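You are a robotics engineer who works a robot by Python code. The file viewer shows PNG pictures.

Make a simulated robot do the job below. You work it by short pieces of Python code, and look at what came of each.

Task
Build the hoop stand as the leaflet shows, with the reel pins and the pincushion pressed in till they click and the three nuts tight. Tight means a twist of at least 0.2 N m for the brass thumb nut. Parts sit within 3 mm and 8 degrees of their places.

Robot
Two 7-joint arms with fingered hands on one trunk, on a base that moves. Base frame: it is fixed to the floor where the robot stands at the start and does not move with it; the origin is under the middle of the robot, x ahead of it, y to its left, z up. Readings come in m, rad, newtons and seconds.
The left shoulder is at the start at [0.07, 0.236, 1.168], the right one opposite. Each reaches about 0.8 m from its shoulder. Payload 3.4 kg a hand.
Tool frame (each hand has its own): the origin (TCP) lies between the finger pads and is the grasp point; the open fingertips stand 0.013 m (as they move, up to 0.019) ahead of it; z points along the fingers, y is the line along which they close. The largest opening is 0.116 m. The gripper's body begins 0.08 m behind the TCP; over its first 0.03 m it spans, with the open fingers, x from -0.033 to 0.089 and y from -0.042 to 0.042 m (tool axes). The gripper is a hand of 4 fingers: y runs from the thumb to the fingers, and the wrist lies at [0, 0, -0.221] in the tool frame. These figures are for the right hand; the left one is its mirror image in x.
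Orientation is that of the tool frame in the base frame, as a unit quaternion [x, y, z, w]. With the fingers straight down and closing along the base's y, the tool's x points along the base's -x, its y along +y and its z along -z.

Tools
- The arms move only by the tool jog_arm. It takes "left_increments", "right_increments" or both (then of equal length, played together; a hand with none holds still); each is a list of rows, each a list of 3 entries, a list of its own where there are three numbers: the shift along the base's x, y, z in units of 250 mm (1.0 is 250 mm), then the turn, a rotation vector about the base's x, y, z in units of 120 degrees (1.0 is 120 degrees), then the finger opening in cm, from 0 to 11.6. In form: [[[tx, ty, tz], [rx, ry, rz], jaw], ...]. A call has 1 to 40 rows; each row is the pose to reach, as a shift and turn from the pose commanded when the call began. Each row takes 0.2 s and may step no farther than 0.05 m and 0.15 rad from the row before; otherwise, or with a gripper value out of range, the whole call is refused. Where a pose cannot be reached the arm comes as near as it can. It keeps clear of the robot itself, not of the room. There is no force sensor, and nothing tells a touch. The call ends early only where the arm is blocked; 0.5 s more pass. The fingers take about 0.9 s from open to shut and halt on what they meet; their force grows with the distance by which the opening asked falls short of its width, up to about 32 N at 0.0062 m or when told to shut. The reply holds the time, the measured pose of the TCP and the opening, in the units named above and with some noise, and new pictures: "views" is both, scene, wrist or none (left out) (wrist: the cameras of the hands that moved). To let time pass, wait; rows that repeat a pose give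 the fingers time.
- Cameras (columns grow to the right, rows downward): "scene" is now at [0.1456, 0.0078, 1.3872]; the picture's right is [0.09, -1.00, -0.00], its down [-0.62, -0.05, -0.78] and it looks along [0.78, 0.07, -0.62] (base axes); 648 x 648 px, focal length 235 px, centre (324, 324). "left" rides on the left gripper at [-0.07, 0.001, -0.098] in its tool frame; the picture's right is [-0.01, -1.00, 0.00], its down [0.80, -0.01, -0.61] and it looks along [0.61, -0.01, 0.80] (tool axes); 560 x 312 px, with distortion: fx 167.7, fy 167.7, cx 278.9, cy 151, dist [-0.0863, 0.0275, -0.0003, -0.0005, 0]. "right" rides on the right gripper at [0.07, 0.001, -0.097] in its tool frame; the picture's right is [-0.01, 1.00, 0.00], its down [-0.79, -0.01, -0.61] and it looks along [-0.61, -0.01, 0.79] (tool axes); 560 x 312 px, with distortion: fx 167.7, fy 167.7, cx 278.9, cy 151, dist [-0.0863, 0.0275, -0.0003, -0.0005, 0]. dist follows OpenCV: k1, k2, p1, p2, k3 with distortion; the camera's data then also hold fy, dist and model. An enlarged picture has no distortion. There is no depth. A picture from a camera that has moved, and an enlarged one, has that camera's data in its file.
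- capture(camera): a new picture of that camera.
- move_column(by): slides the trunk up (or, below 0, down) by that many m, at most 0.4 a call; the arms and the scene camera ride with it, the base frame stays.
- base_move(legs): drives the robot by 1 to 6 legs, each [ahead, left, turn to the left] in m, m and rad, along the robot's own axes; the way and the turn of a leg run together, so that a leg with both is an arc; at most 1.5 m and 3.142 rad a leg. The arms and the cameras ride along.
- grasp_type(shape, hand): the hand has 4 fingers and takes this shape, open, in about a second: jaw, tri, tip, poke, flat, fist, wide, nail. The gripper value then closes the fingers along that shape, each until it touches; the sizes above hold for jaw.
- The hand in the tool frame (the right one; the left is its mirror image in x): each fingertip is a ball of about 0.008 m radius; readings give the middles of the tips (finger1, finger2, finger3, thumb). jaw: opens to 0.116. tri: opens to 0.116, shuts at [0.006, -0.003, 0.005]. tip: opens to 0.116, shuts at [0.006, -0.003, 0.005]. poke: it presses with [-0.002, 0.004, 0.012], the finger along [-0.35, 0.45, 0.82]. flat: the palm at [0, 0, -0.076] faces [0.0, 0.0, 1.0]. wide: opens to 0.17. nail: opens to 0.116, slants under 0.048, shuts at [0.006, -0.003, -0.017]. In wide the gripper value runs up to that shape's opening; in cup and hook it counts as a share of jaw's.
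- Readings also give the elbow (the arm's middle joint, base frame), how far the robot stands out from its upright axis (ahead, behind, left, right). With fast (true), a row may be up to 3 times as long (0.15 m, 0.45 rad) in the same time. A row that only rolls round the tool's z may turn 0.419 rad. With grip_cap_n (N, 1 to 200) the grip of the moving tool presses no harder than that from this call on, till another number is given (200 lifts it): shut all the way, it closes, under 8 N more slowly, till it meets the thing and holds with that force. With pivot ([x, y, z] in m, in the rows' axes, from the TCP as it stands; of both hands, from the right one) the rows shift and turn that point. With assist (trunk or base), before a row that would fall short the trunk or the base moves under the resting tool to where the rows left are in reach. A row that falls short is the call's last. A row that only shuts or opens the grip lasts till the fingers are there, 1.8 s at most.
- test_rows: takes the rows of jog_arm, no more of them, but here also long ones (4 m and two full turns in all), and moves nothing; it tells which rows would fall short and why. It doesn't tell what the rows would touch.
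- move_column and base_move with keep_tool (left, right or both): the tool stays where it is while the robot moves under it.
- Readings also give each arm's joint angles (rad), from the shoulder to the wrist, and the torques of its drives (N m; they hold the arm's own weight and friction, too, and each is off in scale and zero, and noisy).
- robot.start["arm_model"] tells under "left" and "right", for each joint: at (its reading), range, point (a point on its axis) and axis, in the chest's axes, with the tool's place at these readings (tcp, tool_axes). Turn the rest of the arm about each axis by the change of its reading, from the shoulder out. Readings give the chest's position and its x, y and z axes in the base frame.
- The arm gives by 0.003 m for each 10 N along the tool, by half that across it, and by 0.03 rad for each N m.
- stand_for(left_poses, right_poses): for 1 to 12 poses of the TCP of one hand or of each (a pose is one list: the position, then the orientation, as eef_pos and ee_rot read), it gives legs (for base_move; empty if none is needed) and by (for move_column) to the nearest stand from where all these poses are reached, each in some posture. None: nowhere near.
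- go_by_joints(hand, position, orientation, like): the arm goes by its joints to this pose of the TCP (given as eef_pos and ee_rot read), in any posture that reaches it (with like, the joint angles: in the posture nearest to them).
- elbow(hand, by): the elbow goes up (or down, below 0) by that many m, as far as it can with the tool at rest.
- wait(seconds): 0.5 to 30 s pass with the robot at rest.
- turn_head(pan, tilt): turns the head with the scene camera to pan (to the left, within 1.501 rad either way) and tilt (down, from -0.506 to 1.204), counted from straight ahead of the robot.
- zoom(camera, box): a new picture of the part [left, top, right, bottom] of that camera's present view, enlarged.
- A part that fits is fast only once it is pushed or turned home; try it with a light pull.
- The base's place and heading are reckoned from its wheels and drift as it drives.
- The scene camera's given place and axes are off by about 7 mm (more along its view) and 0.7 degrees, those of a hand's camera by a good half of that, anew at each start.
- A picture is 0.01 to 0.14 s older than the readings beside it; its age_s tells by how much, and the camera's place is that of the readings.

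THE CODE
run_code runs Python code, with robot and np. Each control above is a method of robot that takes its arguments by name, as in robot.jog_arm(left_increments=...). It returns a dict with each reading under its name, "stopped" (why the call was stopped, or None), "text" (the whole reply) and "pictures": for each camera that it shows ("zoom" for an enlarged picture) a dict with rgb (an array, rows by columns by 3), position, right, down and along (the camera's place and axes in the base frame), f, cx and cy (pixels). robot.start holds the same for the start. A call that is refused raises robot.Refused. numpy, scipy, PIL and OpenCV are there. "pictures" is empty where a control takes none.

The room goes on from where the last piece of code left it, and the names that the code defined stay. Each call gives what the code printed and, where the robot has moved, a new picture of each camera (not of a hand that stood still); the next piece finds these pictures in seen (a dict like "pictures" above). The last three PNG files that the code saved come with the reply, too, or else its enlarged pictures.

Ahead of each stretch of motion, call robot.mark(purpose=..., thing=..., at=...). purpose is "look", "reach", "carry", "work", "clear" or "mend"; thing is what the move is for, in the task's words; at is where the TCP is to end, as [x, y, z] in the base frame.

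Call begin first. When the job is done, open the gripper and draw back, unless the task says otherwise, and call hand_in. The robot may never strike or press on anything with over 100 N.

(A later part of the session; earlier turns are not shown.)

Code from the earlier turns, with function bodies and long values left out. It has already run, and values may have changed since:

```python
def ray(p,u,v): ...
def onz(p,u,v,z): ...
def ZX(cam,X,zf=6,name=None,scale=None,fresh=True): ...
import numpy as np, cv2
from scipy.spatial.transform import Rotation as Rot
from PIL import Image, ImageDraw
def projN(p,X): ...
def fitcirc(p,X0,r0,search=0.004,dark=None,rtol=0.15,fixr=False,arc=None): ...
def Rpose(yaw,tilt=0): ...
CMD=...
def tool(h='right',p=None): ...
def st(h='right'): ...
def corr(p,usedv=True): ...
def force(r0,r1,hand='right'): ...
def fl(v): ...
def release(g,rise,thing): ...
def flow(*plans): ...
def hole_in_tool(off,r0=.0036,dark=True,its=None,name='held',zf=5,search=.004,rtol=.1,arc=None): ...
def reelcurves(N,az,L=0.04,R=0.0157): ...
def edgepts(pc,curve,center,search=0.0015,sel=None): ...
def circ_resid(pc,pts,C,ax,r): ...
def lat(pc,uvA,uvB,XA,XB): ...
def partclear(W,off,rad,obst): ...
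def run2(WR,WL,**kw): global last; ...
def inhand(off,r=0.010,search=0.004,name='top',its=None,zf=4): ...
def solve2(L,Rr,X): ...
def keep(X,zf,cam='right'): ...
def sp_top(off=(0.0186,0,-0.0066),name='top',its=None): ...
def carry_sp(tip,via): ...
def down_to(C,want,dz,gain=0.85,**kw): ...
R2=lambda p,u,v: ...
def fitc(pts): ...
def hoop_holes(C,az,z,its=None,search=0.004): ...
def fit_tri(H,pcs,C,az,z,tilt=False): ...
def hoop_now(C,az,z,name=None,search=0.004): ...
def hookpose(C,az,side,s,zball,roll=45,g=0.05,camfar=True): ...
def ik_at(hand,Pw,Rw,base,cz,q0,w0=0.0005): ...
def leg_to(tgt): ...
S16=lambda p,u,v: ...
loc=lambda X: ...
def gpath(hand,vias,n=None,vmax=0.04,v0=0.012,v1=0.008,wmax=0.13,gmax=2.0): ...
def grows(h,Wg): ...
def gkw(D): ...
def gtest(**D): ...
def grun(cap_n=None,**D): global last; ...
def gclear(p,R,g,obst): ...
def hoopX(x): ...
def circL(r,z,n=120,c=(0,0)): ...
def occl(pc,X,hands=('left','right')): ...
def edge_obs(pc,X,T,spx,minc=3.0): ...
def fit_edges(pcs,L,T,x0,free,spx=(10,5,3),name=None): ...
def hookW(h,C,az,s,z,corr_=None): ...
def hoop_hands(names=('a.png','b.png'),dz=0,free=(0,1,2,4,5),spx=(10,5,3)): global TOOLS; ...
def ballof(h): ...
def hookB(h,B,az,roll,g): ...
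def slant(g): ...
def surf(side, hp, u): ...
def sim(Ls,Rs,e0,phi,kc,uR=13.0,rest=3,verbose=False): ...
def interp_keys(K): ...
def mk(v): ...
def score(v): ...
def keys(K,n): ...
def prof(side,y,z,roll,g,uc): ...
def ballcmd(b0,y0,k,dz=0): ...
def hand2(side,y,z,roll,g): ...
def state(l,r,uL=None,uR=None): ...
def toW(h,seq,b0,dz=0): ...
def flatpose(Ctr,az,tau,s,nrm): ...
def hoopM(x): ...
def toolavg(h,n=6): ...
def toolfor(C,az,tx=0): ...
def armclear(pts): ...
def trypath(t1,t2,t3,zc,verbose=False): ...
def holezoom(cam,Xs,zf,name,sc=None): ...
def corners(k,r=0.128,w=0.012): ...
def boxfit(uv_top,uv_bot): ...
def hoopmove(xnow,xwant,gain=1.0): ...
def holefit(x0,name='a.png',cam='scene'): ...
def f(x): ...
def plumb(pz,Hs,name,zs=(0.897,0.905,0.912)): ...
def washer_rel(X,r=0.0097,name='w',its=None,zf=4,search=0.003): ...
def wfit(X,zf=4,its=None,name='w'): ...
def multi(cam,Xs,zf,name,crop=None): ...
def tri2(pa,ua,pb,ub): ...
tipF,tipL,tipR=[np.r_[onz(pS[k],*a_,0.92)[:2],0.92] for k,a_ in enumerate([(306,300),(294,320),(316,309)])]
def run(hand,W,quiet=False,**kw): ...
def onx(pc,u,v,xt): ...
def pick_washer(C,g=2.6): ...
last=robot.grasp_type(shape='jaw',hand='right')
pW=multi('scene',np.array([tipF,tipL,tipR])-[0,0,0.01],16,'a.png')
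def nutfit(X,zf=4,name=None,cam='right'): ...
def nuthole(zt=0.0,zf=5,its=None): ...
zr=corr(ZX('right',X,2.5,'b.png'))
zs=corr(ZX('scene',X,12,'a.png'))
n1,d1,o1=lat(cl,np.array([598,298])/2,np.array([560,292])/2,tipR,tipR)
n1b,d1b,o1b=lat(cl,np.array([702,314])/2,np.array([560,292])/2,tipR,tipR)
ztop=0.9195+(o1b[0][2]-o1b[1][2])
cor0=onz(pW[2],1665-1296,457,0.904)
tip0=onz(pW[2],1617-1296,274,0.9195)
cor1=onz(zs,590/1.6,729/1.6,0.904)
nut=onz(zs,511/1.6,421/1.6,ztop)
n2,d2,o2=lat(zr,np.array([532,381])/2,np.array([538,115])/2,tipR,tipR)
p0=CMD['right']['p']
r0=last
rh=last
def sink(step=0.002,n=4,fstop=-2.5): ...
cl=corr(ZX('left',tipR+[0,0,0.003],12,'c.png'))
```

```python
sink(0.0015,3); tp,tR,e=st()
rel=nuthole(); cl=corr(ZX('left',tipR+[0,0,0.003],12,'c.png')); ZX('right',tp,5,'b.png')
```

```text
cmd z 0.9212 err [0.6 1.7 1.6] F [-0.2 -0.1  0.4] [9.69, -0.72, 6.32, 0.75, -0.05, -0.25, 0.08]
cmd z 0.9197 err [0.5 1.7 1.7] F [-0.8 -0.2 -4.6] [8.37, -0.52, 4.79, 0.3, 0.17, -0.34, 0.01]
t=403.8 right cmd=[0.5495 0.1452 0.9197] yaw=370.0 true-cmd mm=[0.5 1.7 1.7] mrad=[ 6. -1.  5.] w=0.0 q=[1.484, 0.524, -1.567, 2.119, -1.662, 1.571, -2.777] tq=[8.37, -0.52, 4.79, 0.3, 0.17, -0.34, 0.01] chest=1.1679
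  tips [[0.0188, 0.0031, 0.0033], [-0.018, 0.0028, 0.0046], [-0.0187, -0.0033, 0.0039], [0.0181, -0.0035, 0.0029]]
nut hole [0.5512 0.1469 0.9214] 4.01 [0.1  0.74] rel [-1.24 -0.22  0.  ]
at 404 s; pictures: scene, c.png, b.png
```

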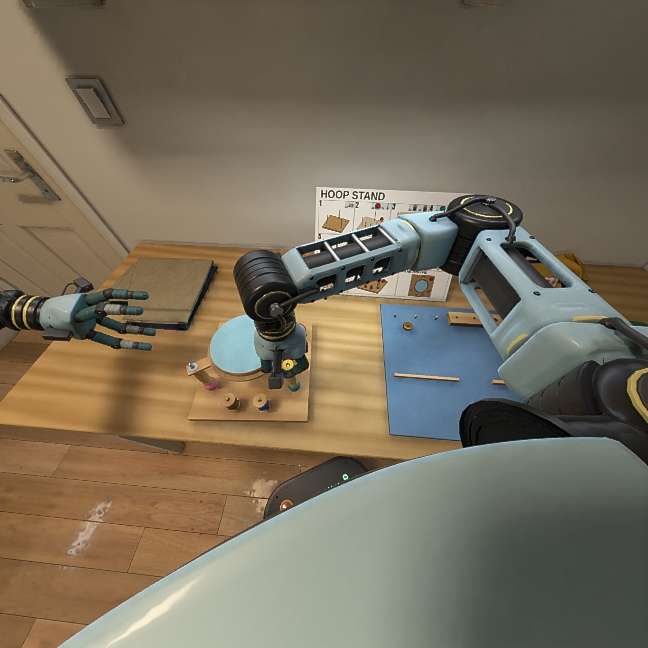

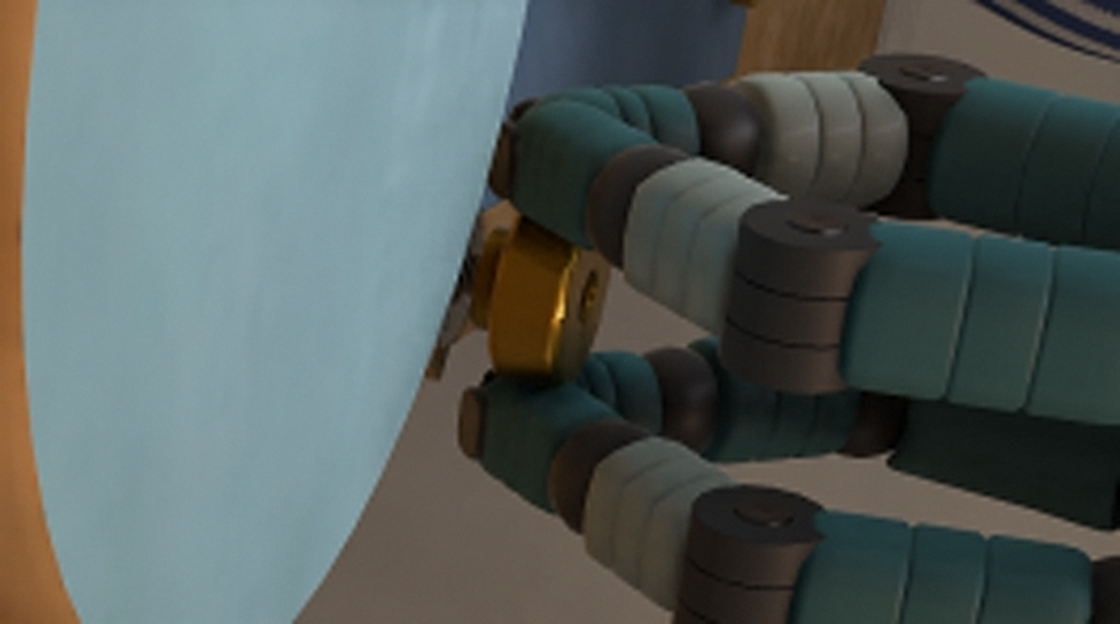

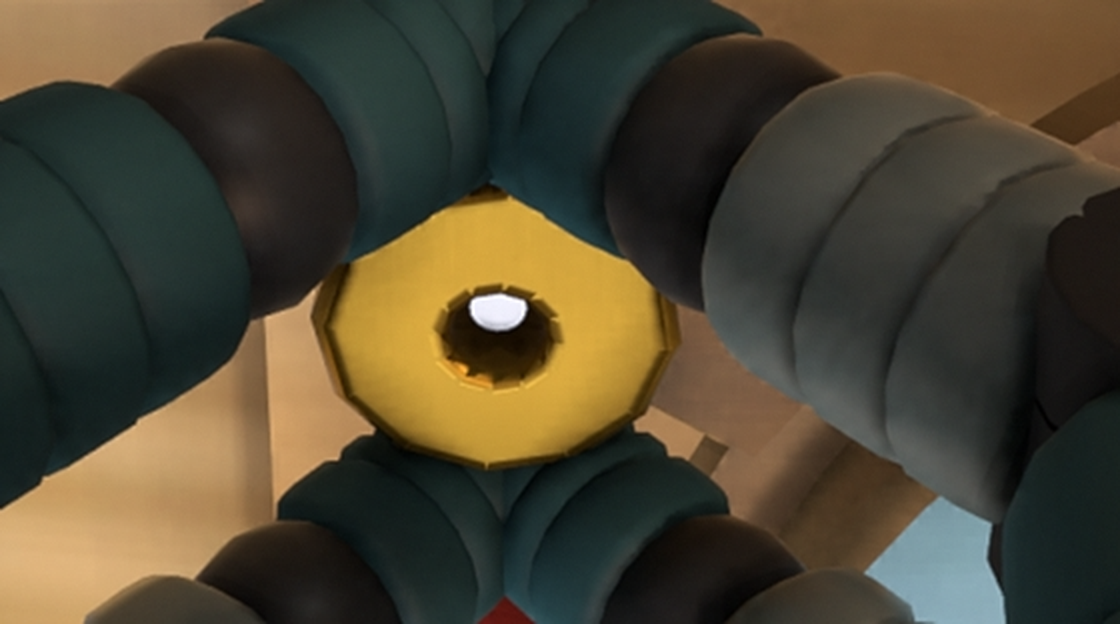

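```python
def turn(to,dz=0,step=20,g=0,hand='right',**kw):
    c=CMD[hand]; n=int(np.ceil(abs(to-c['yaw'])/step-1e-9)); y0=c['yaw']; p0=c['p'].copy()
    W=[np.r_[p0+[0,0,dz*i/n],y0+(to-y0)*i/n,0,g] for i in range(1,n+1)]
    run(hand,W,quiet=True,**kw); tp,tR=tool()
    print('t',last['time_s'],'yaw',to,'err',((tp-CMD[hand]['p'])*1000).round(1),'rot err mrad',(Rot.from_matrix(tR@Rpose(to).T).as_rotvec()*1000).round(0),'q7',last['right_joint angles'][6],'tq',last['right_joint torques'],'tips',last['right_fingertips'])
def nutdepth(name=None,zf=5,rod=None):
    """depth of the rod's tip under the nut's top face, from the right camera"""
    tp,tR=tool(); zz=corr(ZX('right',tp,zf,name)); return zz
robot.mark(purpose='work',thing='nut',at=[float(v) for v in CMD['right']['p']])
turn(250); print(force(rh,last))
cl=corr(ZX('left',tipR+[0,0,0.003],12,'c.png')); zz=nutdepth('b.png')
```

```text
t 405.6 yaw 250 err [0.7 0.5 3.1] rot err mrad [-8.  1.  9.] q7 -0.691 tq [8.43, -1.05, 4.88, 0.7, 0.15, -0.21, 0.04] tips [[0.0188, 0.0031, 0.0033], [-0.018, 0.0028, 0.0046], [-0.0187, -0.0033, 0.0039], [0.0181, -0.0035, 0.0029]]
[-1.1 -0.  -3.4]
at 406 s; pictures: scene, right, c.png, b.png
```

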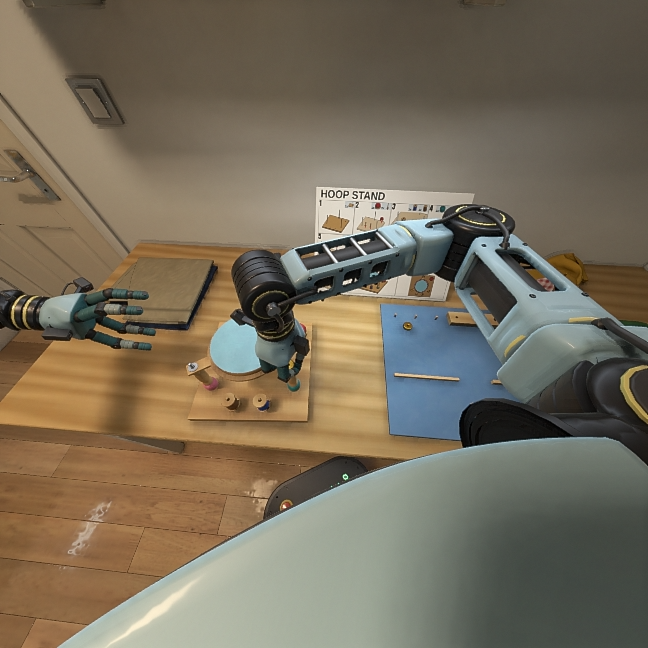

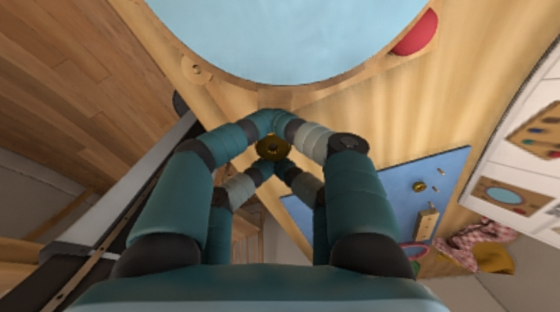

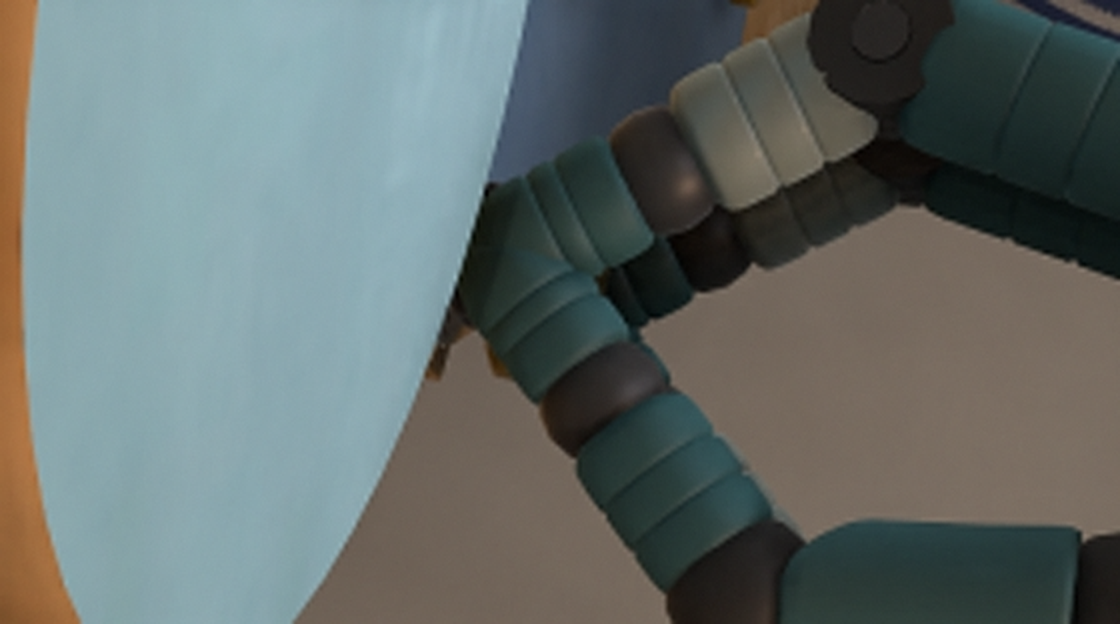

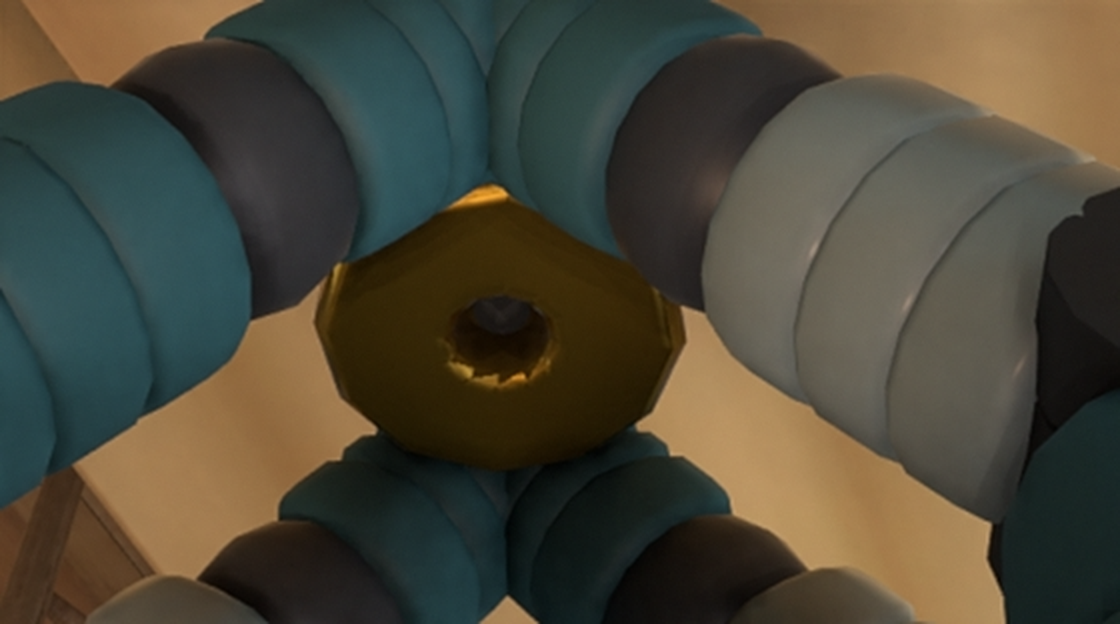

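```python
turn(46,dz=0); print(force(rh,last)); zz=nutdepth('a.png')
c=CMD['right']; run('right',[np.r_[c['p'],c['yaw'],0,2.0]],quiet=True)
turn(376,step=23,g=2.0); print(force(rh,last))
cl=corr(ZX('left',tipR+[0,0,0.003],12,'c.png')); zz=nutdepth('b.png')
```

```text
t 408.5 yaw 46 err [0.7 2.2 2.2] rot err mrad [ 5. -0.  3.] q7 2.864 tq [8.8, -1.4, 5.21, 1.11, 0.4, -0.02, 0.09] tips [[0.0188, 0.0031, 0.0033], [-0.018, 0.0028, 0.0046], [-0.0187, -0.0033, 0.0039], [0.0181, -0.0035, 0.0029]]
[-1.8 -1.3 -0.9]
t 413.4 yaw 376 err [0.4 1.2 0.2] rot err mrad [ 5. -1.  6.] q7 -2.882 tq [10.24, -0.79, 6.11, 0.46, 0.06, 0.04, 0.02] tips [[0.0186, 0.0179, 0.0054], [-0.0194, 0.0174, 0.0035], [-0.0186, -0.0178, 0.0032], [0.019, -0.0182, 0.0051]]
[-0.  -0.7  1.5]
at 413 s; pictures: scene, right, a.png, c.png, b.png
```

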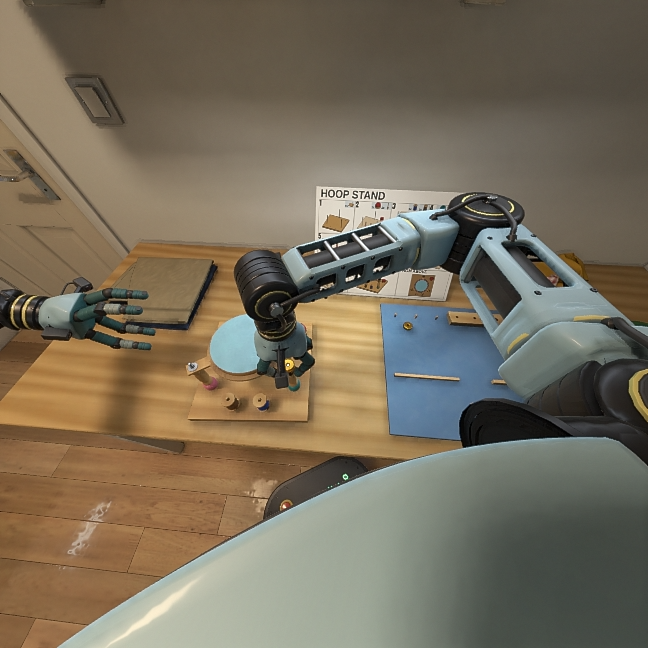

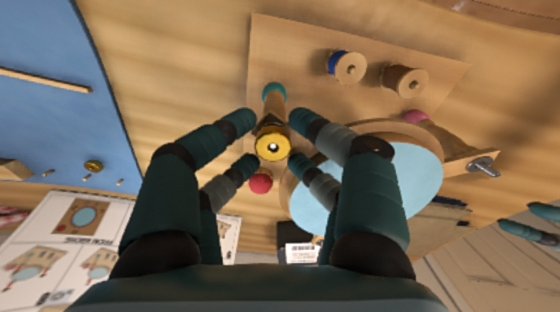

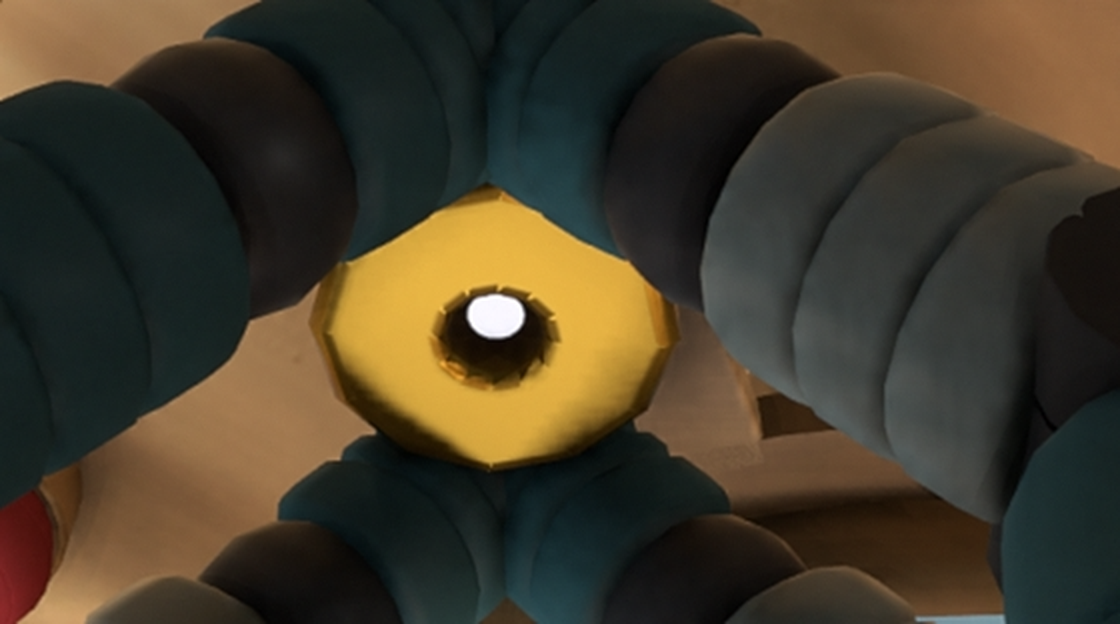

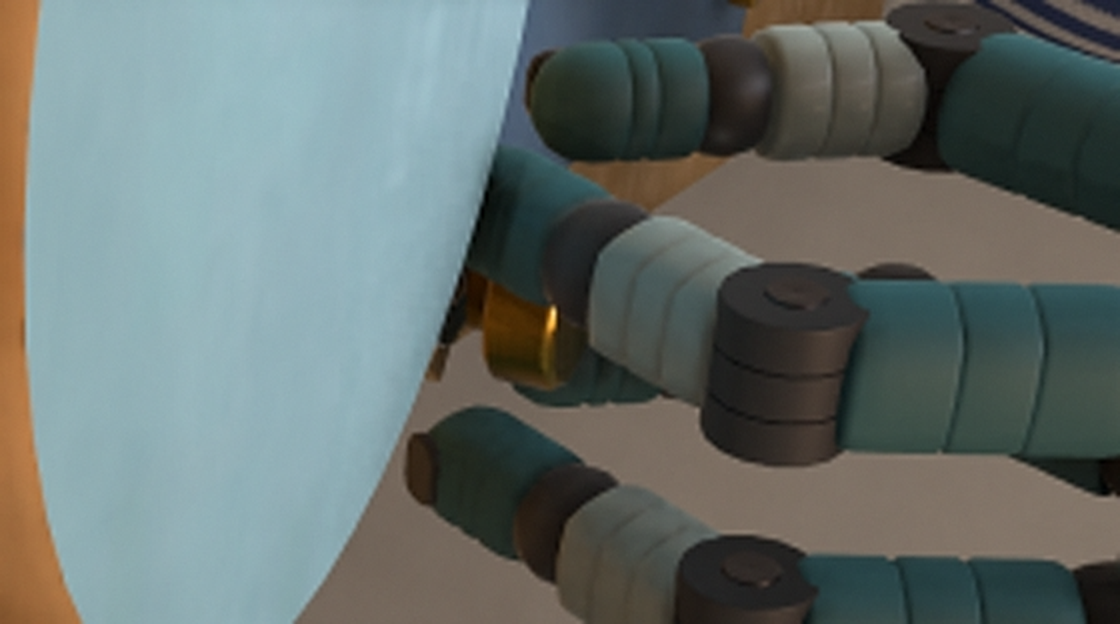

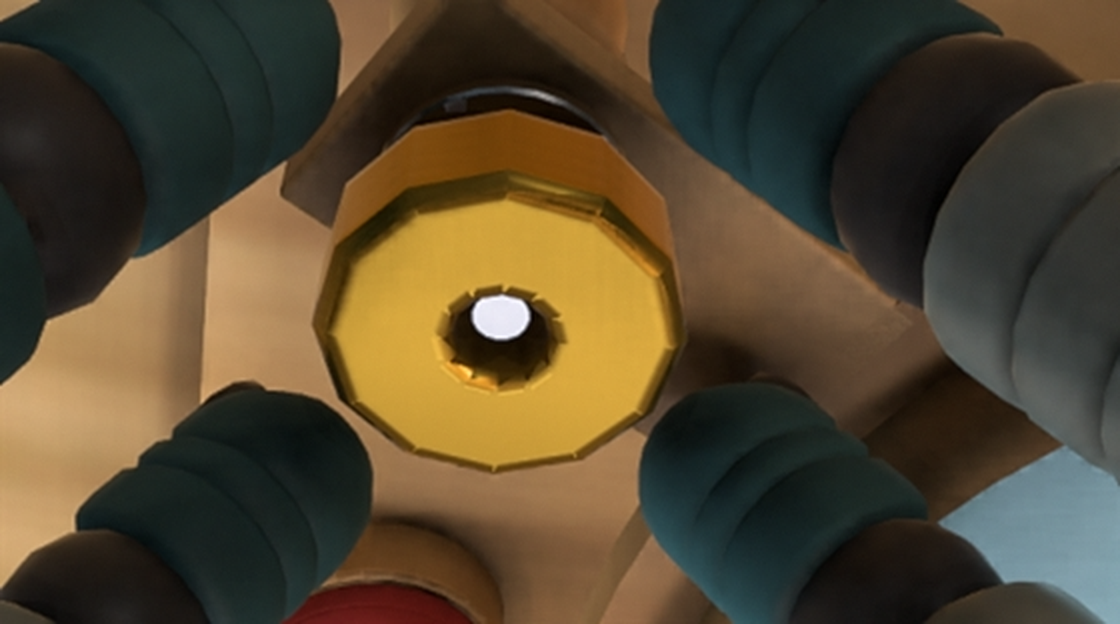

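```python
zF=corr(ZX('left',tipF-[0,0,0.007],12,'a.png'))
Cw,rw,q,im=fitcirc(zF,tipF-[0,0,0.0142],0.0098,0.002,None,rtol=0.03); print(Cw,rw,q)
for z in (0.9045,0.9058,0.918,0.9195): print(z,projN(zF,np.array([[0.7115,0.2633,z]]))*2)
o,d=ray(zz,501/2,317/2); o2,d2=ray(zz,500/2,339/2); tp,tR=tool(); 
w=-tR[:,0]; A_=o+d*((tp-o)@w)/(d@w); B_=o2+d2*((tp-o2)@w)/(d2@w); print('tip under top',(B_[2]-A_[2])*1000,A_,B_)
# head bottom front corner and washer front edge, right camera
for nm,uv,r in (('head top corner',(509,170),0.01294),('head bottom corner',(511,110),0.01294),('washer front top edge',(512,93),0.0098)):
    o,d=ray(zz,uv[0]/2,uv[1]/2); Pq=o+d*((tp-w*r-o)@w)/(d@w); print(nm,Pq[2])
```

```text
[0.7125 0.2664 0.9058] 0.010562002016648671 (0.3668212969220053, 0.6388888888888888)
0.9045 [[496.4534 308.3436]]
0.9058 [[511.2533 308.4299]]
0.918 [[652.5882 309.2543]]
0.9195 [[670.2762 309.3575]]
tip under top 2.650497303307353 [0.5499 0.1464 0.9186] [0.5499 0.1464 0.9213]
head top corner 0.920193432951723
head bottom corner 0.9119810787068823
washer front top edge 0.903498887531754
at 413 s; pictures: a.png
```

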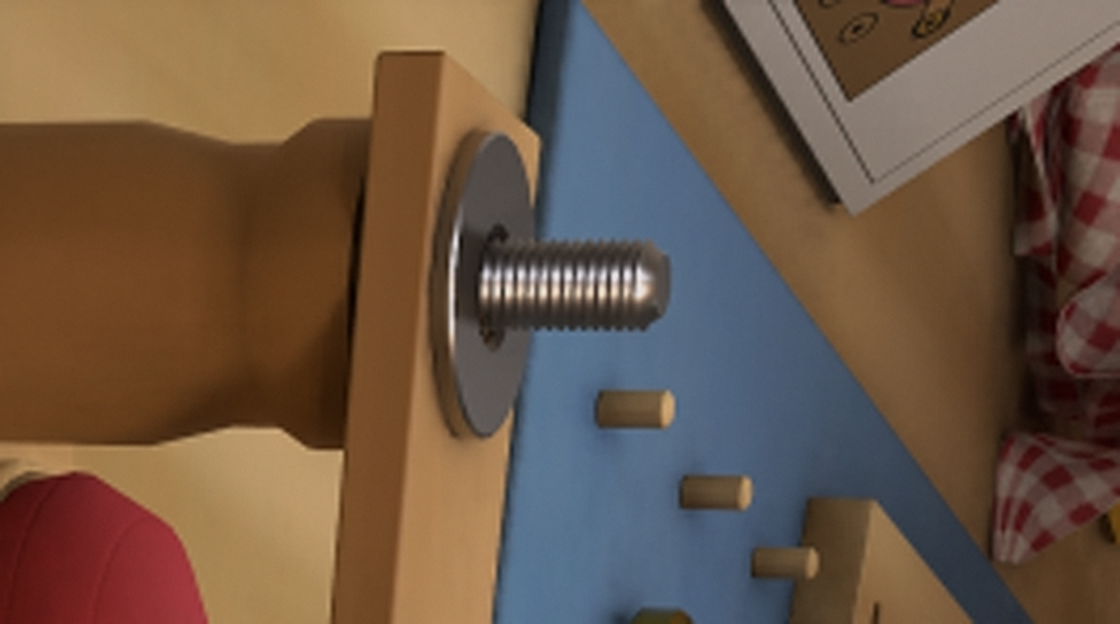

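```python
def rollrows(p,y0,y1,g,step=23):
    n=int(np.ceil(abs(y1-y0)/step-1e-9)); return [np.r_[p,y0+(y1-y0)*i/n,0,g] for i in range(1,n+1)]
def report():
    tp,tR=tool(); c=CMD['right']
    print('t',last['time_s'],'yaw',c['yaw'],'z',c['p'][2].round(4),'err',((tp-c['p'])*1000).round(1),'rot mrad',(Rot.from_matrix(tR@Rpose(c['yaw']).T).as_rotvec()*1000).round(0),'q7',last['right_joint angles'][6],'tq',last['right_joint torques'],'tips',np.array(last['right_fingertips'])[:,1]*1000)
def stroke(hi,lo,dz=0,back=True,step=23):
    c=CMD['right']; p=c['p'].copy(); W=[]
    if back:
        W+=[np.r_[p,c['yaw'],0,2.0]]; p=p+[0,0,dz]; W+=[np.r_[p,c['yaw']+8,0,2.0]]+rollrows(p,c['yaw']+8,hi,2.0)
    W+=[np.r_[p,hi,0,0]]+rollrows(p,hi,lo,0,step)
    run('right',W,quiet=True); report()
stroke(376,46,back=False); zz=nutdepth('a.png')
stroke(376,46,dz=-0.0012); zz=nutdepth('b.png')
```

```text
t 417.9 yaw 46.0 z 0.9197 err [0.9 1.7 1.5] rot mrad [3. 2. 8.] q7 2.859 tq [9.27, 0.58, 5.63, 0.72, 0.03, 0.52, 0.07] tips [ 6.2  5.  -3.8 -3.3]
t 426.6 yaw 46.0 z 0.9185 err [0.2 0.  0.8] rot mrad [1. 2. 7.] q7 2.861 tq [9.49, -0.17, 6.15, 1.94, 0.51, 0.17, 0.06] tips [ 5.8  3.5 -2.1 -2.6]
at 427 s; pictures: scene, right, a.png, b.png
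```

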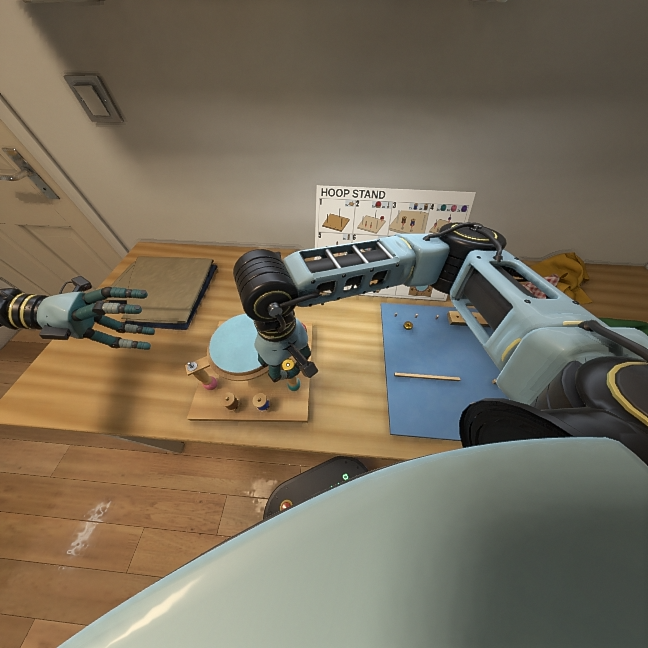

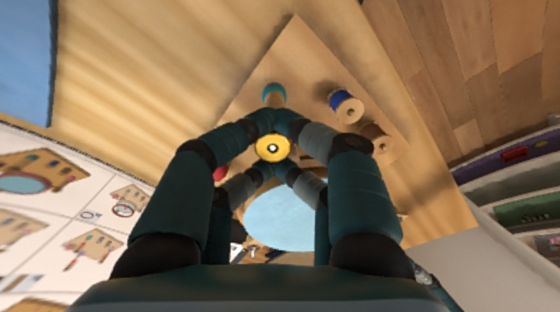

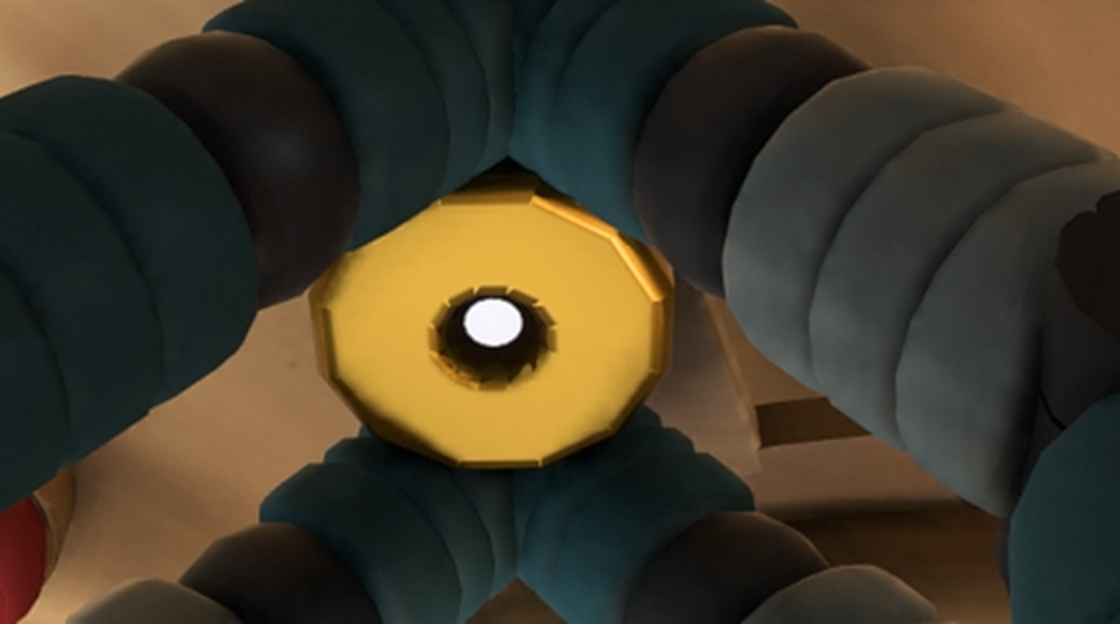

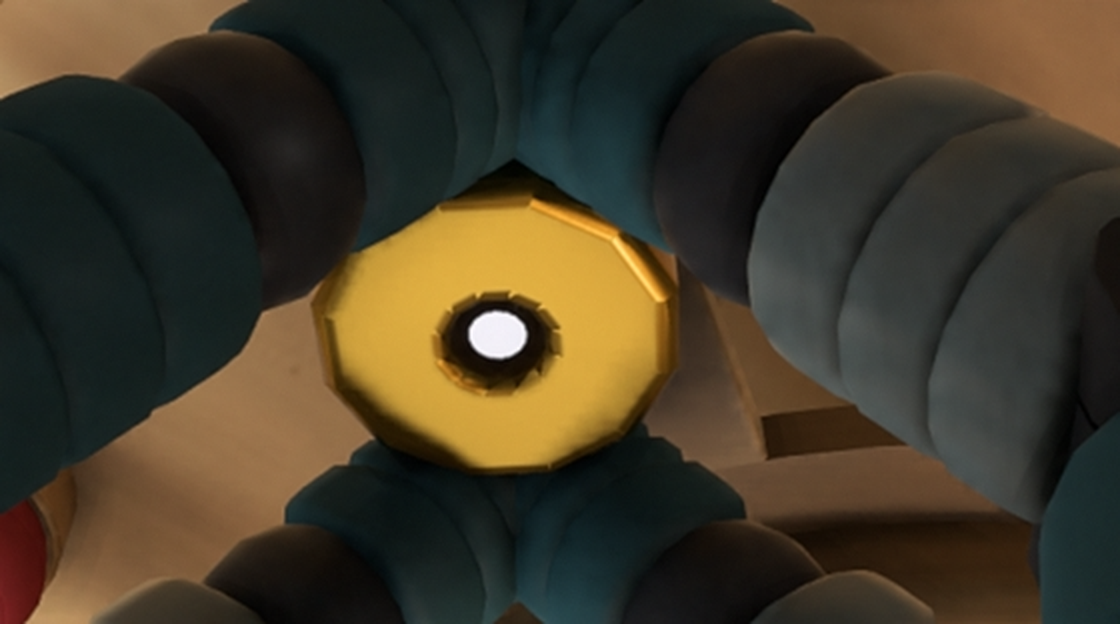

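```python
def tighten(lo,step=40,tq=0.2):
    while CMD['right']['yaw']>lo+1e-6:
        c=CMD['right']; to=max(lo,c['yaw']-step); run('right',rollrows(c['p'],c['yaw'],to,0,20),quiet=True); report()
        if last['right_joint torques'][6]>tq: return True
    return False
stroke(376,166,dz=-0.0008); print(last['right_joint angles'],last['right_elbow'])
if last['right_joint torques'][6]<0.17: tighten(46,40,0.17)
zz=nutdepth('b.png')
```

```text
t 434.3 yaw 166.0 z 0.9177 err [0.2 1.  0.3] rot mrad [-9.  6.  7.] q7 0.771 tq [10.13, -1.16, 6.47, 0.89, 0.29, 0.04, 0.07] tips [ 4.8  3.7 -4.  -2.6]
[1.405, 0.515, -1.494, 2.107, -1.689, 1.642, 0.771] [0.6796, -0.1318, 1.1236]
t 435.5 yaw 126.0 z 0.9177 err [1.3 2.1 2.2] rot mrad [1. 9. 1.] q7 1.471 tq [10.01, -1.13, 6.52, 1.36, -0.03, 0.05, 0.09] tips [ 4.8  3.7 -5.  -2.6]
t 436.5 yaw 86.0 z 0.9177 err [ 0.6  1.7 -0.1] rot mrad [4. 5. 4.] q7 2.164 tq [9.99, -1.21, 6.59, 1.22, 0.16, -0.09, 0.05] tips [ 4.8  3.7 -4.5 -2.6]
t 437.6 yaw 46.0 z 0.9177 err [1.3 1.7 1.6] rot mrad [7. 4. 6.] q7 2.857 tq [10.22, -0.26, 6.87, 0.52, -0.13, 0.02, 0.08] tips [ 4.8  3.7 -4.5 -2.6]
at 438 s; pictures: scene, b.png
```

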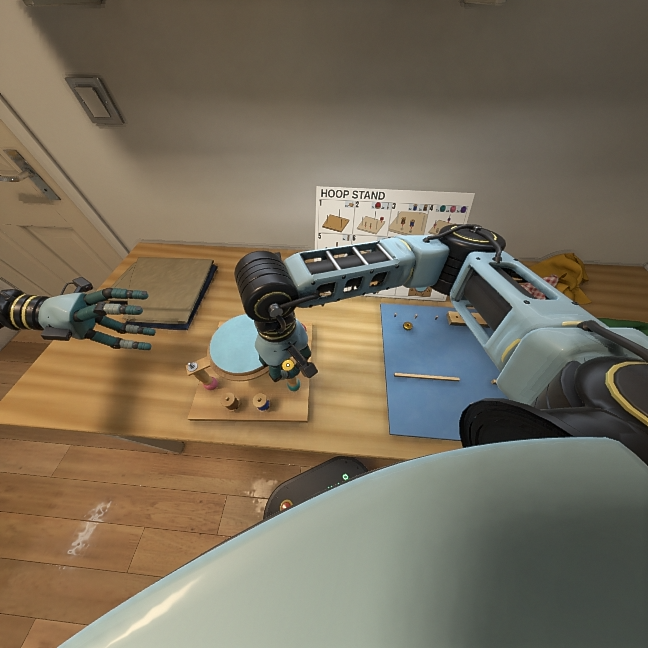

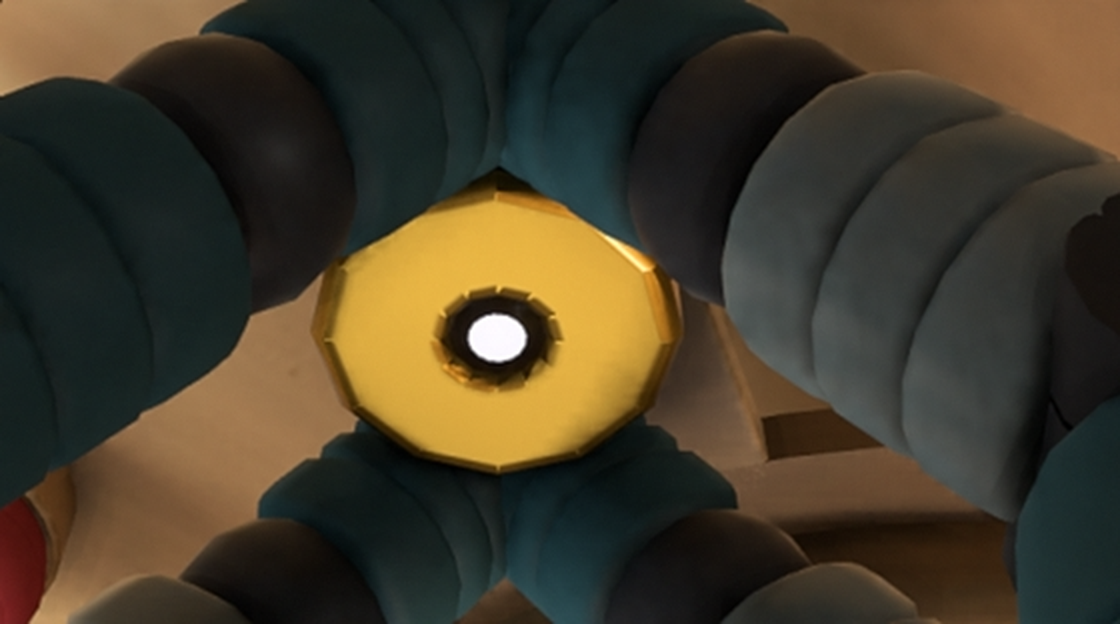

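```python
stroke(376,336,dz=0)
if last['right_joint torques'][6]<0.17: tighten(46,40,0.17)
zz=nutdepth('b.png'); cl=corr(ZX('left',tipR,12,'c.png'))
```

```text
t 443.9 yaw 336.0 z 0.9177 err [0.7 2.2 0.9] rot mrad [ 1. -6.  7.] q7 -2.176 tq [9.68, -0.29, 6.91, 1.03, 0.26, -0.22, 0.1] tips [ 4.2  6.2 -3.  -4.6]
t 445.0 yaw 296.0 z 0.9177 err [0.6 0.7 0.6] rot mrad [ 0. -4.  1.] q7 -1.478 tq [9.73, -0.31, 6.73, 1.19, 0.21, -0.15, 0.04] tips [ 4.2  6.2 -3.  -4.6]
t 446.1 yaw 256.0 z 0.9177 err [0.9 0.7 1.6] rot mrad [-4. -6.  5.] q7 -0.784 tq [10.0, -0.88, 6.69, 0.74, 0.21, -0.11, 0.1] tips [ 4.2  6.2 -3.  -4.6]
t 447.2 yaw 216.0 z 0.9177 err [1.1 0.3 1.6] rot mrad [-8.  4.  8.] q7 -0.098 tq [10.12, -1.39, 6.51, 1.03, 0.17, -0.14, 0.07] tips [ 4.2  6.2 -3.  -4.6]
t 448.3 yaw 176.0 z 0.9177 err [2.  0.4 0.3] rot mrad [-6.  2.  4.] q7 0.602 tq [9.9, -1.46, 6.39, 0.94, 0.3, -0.05, 0.11] tips [ 4.2  6.2 -3.  -4.6]
t 449.4 yaw 136.0 z 0.9177 err [-0.1 -0.2  1.2] rot mrad [-5.  8.  1.] q7 1.299 tq [9.95, -0.77, 6.65, 0.31, -0.09, -0.06, 0.08] tips [ 4.2  6.2 -3.  -4.6]
t 450.4 yaw 96.0 z 0.9177 err [-0.8  0.4  1.3] rot mrad [-2.  6.  7.] q7 1.99 tq [10.03, 0.78, 6.38, 0.3, -0.11, 0.58, 0.12] tips [ 2.7  4.8 -0.8 -2.4]
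t 451.5 yaw 56.0 z 0.9177 err [-0.2  2.2  0.9] rot mrad [5. 5. 3.] q7 2.686 tq [9.12, 0.6, 5.43, 0.53, 0.22, 0.5, 0.12] tips [ 2.7  5.  -0.8 -2.4]
t 452.3 yaw 46.0 z 0.9177 err [0.1 1.8 0.4] rot mrad [ 2.  5. -0.] q7 2.862 tq [8.82, 0.04, 5.25, 1.53, 0.35, 0.54, 0.09] tips [ 2.7  5.  -0.8 -2.7]
at 452 s; pictures: scene, b.png, c.png
```

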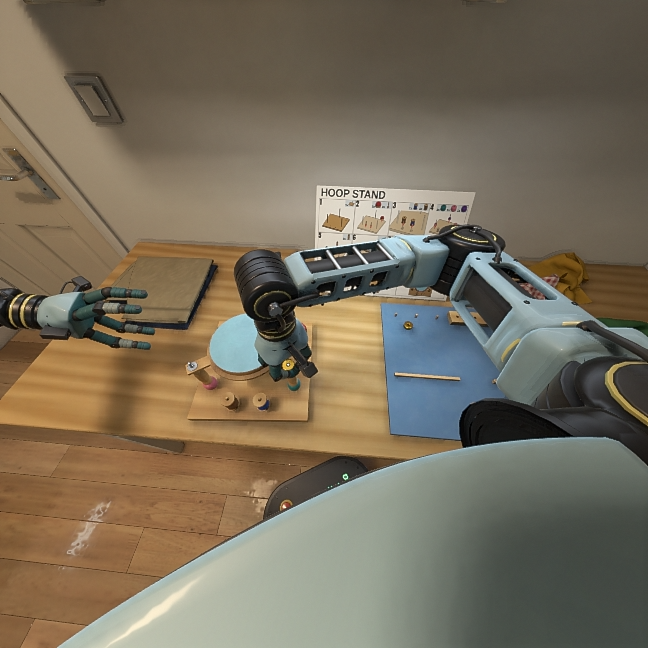

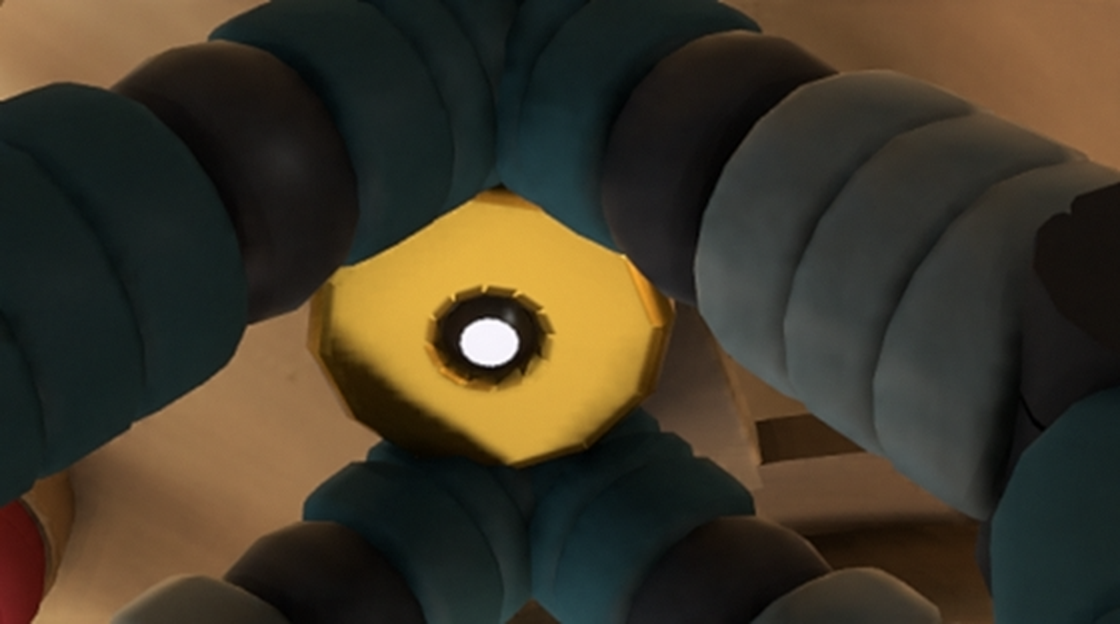

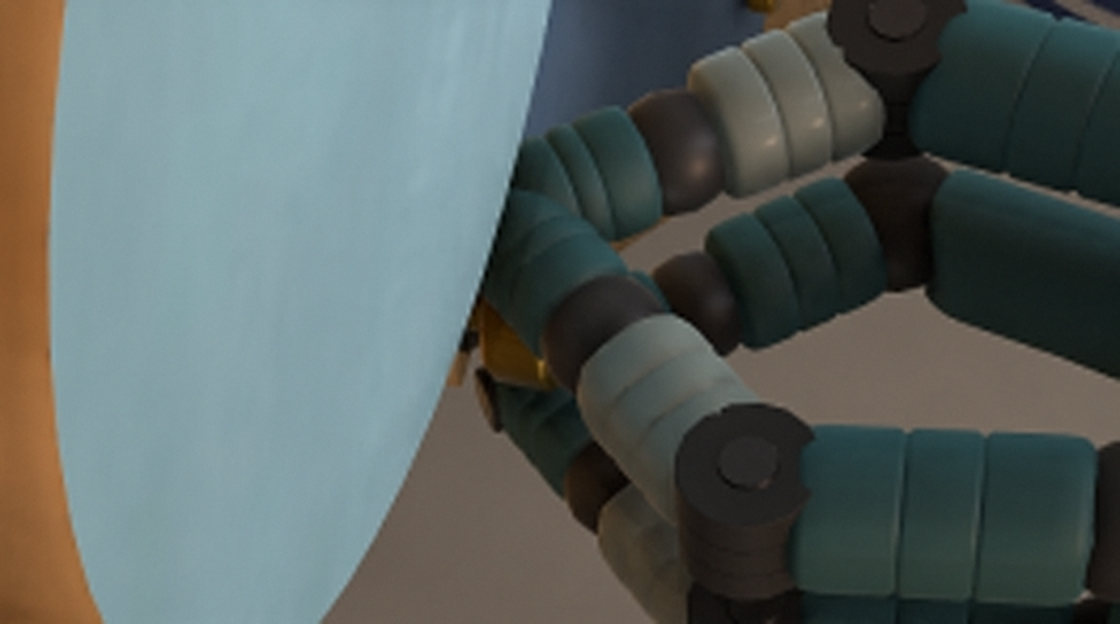

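```python
from scipy.optimize import minimize
def nutphase(name=None,z=None,sect=(62,298)):
    tp,tR=tool(); zz=corr(ZX('right',tp,5)); img=cv2.GaussianBlur(np.sqrt(np.asarray(zz['rgb']).astype(np.float32)),(0,0),0.7)
    z=-0.001 if z is None else z; S=20; N_=640; g=(np.arange(N_)-N_/2)/S/1000; GX,GY=np.meshgrid(g,g)
    Pw=tp+np.stack([GX,GY,0*GX+z],-1).reshape(-1,3)@tR.T; uv=projN(zz,Pw).reshape(N_,N_,2)-0.5
    U=cv2.remap(img,uv[...,0].astype(np.float32),uv[...,1].astype(np.float32),cv2.INTER_CUBIC)
    gx=cv2.Sobel(U,cv2.CV_32F,1,0,ksize=5); gy=cv2.Sobel(U,cv2.CV_32F,0,1,ksize=5)
    th=np.radians(np.arange(sect[0],sect[1],1.0))
    def pts(v):
        k=np.floor((th-np.radians(v[0]))/np.radians(30)); a=np.radians(v[0]+15+30*k); r=v[3]/np.cos(th-a)
        return np.c_[v[1]+r*np.cos(th),v[2]+r*np.sin(th)]*S+N_/2,np.c_[np.cos(a),np.sin(a)]
    def sc(v):
        P_,n=pts(v); m=[P_[:,0].astype(np.float32)[None],P_[:,1].astype(np.float32)[None]]
        a=cv2.remap(gx,*m,cv2.INTER_LINEAR)[0]; b=cv2.remap(gy,*m,cv2.INTER_LINEAR)[0]
        gn=np.linalg.norm(a*n[:,:1]+b*n[:,1:],axis=1); gt=np.linalg.norm(-a*n[:,1:]+b*n[:,:1],axis=1); return -np.mean(np.sqrt(np.clip(gn-2*gt,0,None)))
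    cand=sorted([(sc([t,cx,cy,R]),[t,cx,cy,R]) for t in range(0,30,3) for cx in np.arange(-1.8,1.3,0.3) for cy in np.arange(-1.5,1.6,0.3) for R in (11.6,12.4)])[:6]
    b=min([minimize(sc,v,method='Nelder-Mead',options=dict(initial_simplex=np.vstack([v,v+np.diag([2,.2,.2,.2])]),xatol=.01,fatol=1e-3)) for _,v in cand],key=lambda s:s.fun); v=b.x
    dirw=tR@np.array([np.cos(np.radians(v[0])),np.sin(np.radians(v[0])),0]); azw=np.degrees(np.arctan2(dirw[1],dirw[0]))%30
    im=Image.fromarray(np.clip(U**2*1.0,0,255).astype(np.uint8)).point(lambda x:int(255*(x/255)**0.6)); D=ImageDraw.Draw(im)
    for u,w in pts(v)[0][::3]: D.ellipse([u-1,w-1,u+1,w+1],fill=(255,0,0))
    D.text((5,5),f'tool {v[0]%30:.1f} world {azw:.1f}',fill=(255,255,255))
    if name: im.save(name)
    print(f'  phase in tool {v[0]%30:.1f} world {azw:.1f} centre {v[1]:.2f} {v[2]:.2f} R {v[3]:.2f} q {b.fun:.2f}'); return azw,im
az0,im=nutphase('a.png')
```

```text
phase in tool 25.3 world 20.7 centre 0.20 -1.34 R 11.89 q -6.39
at 452 s; pictures: a.png
```

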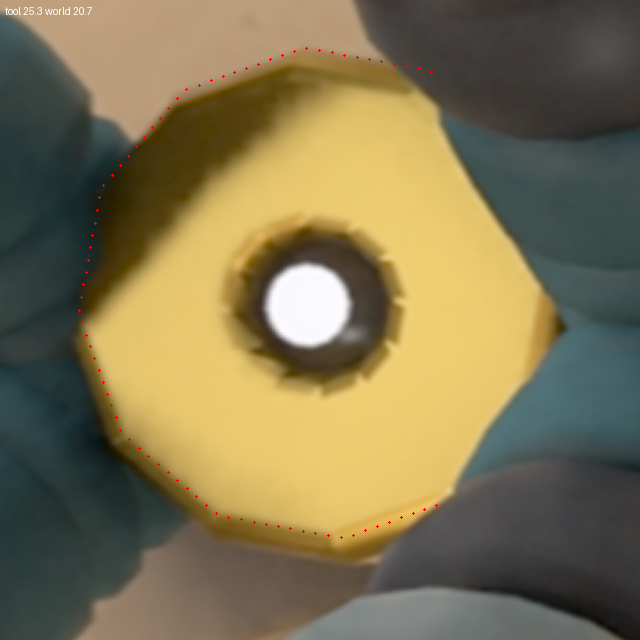

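```python
def nutphase(z=-0.001,sect=(62,298),quiet=False):
    tp,tR=tool(); zz=corr(ZX('right',tp,5)); img=cv2.GaussianBlur(np.sqrt(np.asarray(zz['rgb']).astype(np.float32)),(0,0),0.6)
    S=20; N_=640; g=(np.arange(N_)-N_/2)/S/1000; GX,GY=np.meshgrid(g,g)
    Pw=tp+np.stack([GX,GY,0*GX+z],-1).reshape(-1,3)@tR.T; uv=projN(zz,Pw).reshape(N_,N_,2)-0.5
    U=cv2.remap(img,uv[...,0].astype(np.float32),uv[...,1].astype(np.float32),cv2.INTER_CUBIC)
    gx=cv2.Sobel(U,cv2.CV_32F,1,0,ksize=5); gy=cv2.Sobel(U,cv2.CV_32F,0,1,ksize=5)
    th=np.radians(np.arange(sect[0],sect[1],1.0)); th2=np.radians(np.arange(0,360,4.0))
    def pts(v):
        k=np.floor((th-np.radians(v[0]))/np.radians(30)); a=np.radians(v[0]+15+30*k); u=np.c_[np.cos(th),np.sin(th)]/np.cos(th-a)[:,None]; n=np.c_[np.cos(a),np.sin(a)]; c=np.array(v[1:3]); n2=np.c_[np.cos(th2),np.sin(th2)]
        return np.vstack([c+v[3]*(12.5*u+[0.72,0]),c+v[3]*11.55*u,c+v[3]*4.35*n2])*S+N_/2,np.vstack([n,n,n2])
    def sc(v):
        P_,n=pts(v); m=[P_[:,0].astype(np.float32)[None],P_[:,1].astype(np.float32)[None]]
        a=cv2.remap(gx,*m,cv2.INTER_LINEAR)[0]; b=cv2.remap(gy,*m,cv2.INTER_LINEAR)[0]
        gn=np.linalg.norm(a*n[:,:1]+b*n[:,1:],axis=1); gt=np.linalg.norm(-a*n[:,1:]+b*n[:,:1],axis=1); return -np.mean(np.sqrt(np.clip(gn-2*gt,0,None)))
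    cand=sorted([(sc([t,cx,cy,1.0]),[t,cx,cy,1.0]) for t in range(0,30,3) for cx in np.arange(-2.1,1.9,0.25) for cy in np.arange(-1.8,1.9,0.25)])[:6]
    b=min([minimize(sc,v,method='Nelder-Mead',options=dict(initial_simplex=np.vstack([v,v+np.diag([2,.2,.2,.01])]),xatol=.01,fatol=1e-3)) for _,v in cand],key=lambda s:s.fun); v=b.x
    dirw=tR@np.array([np.cos(np.radians(v[0])),np.sin(np.radians(v[0])),0]); azw=np.degrees(np.arctan2(dirw[1],dirw[0]))%30
    im=Image.fromarray(np.clip(U**2,0,255).astype(np.uint8)).point(lambda x:int(255*(x/255)**0.6)); D=ImageDraw.Draw(im)
    for u,w in pts(v)[0][::3]: D.ellipse([u-1,w-1,u+1,w+1],fill=(255,0,0))
    D.text((5,5),f"yaw {CMD['right']['yaw']} tool {v[0]%30:.1f} world {azw:.1f}",fill=(255,255,255))
    print(f'  phase in tool {v[0]%30:.1f} world {azw:.1f} centre {v[1]:.2f} {v[2]:.2f} scale {v[3]:.3f} q {b.fun:.2f}'); return v[0]%30,azw,im
def tiles(ims,name,w=480):
    S=Image.new('RGB',(w*min(4,len(ims)),w*((len(ims)+3)//4)))
    for i,im in enumerate(ims): S.paste(im.resize((w,w)),((i%4)*w,(i//4)*w))
    S.save(name)
ims=[nutphase()[2]]
c=CMD['right']; p=c['p'].copy()
run('right',[np.r_[p,46,0,2.0]]+rollrows(p,46,376,2.0),quiet=True); report(); ims.append(nutphase()[2]); ZX('right',p,5,'b.png')
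run('right',[np.r_[p,376,0,0]],quiet=True); report(); ims.append(nutphase()[2]); cl=corr(ZX('left',tipR,14,'c.png'))
run('right',rollrows(p,376,336,0,20),quiet=True); report(); ims.append(nutphase()[2])
tiles(ims,'a.png')
```

```text
phase in tool 24.8 world 21.2 centre -0.03 -0.82 scale 0.992 q -5.00
t 456.8 yaw 376.0 z 0.9177 err [-0.3  0.9  0.8] rot mrad [ 6. -2.  3.] q7 -2.875 tq [9.38, -0.95, 5.79, 0.13, -0.06, -0.07, 0.0] tips [ 18.2  18.2 -18.  -18.4]
  phase in tool 24.7 world 21.5 centre 0.17 -0.13 scale 0.982 q -7.07
t 458.3 yaw 376.0 z 0.9177 err [ 0.8  2.1 -0.3] rot mrad [ 6. -3.  3.] q7 -2.873 tq [10.19, -0.65, 6.36, 0.91, 0.27, -0.04, 0.02] tips [ 6.7  4.5 -5.7 -4.1]
  phase in tool 24.1 world 22.1 centre 0.10 -0.22 scale 0.991 q -7.03
t 459.4 yaw 336.0 z 0.9177 err [0.7 0.5 1.6] rot mrad [ 1. -3.  6.] q7 -2.178 tq [9.85, -1.17, 5.58, 0.35, 0.25, -0.27, 0.11] tips [ 2.9  2.7 -2.4 -2.7]
  phase in tool 18.4 world 17.9 centre 0.18 0.15 scale 0.971 q -6.22
at 459 s; pictures: scene, right, b.png, c.png, a.png
```

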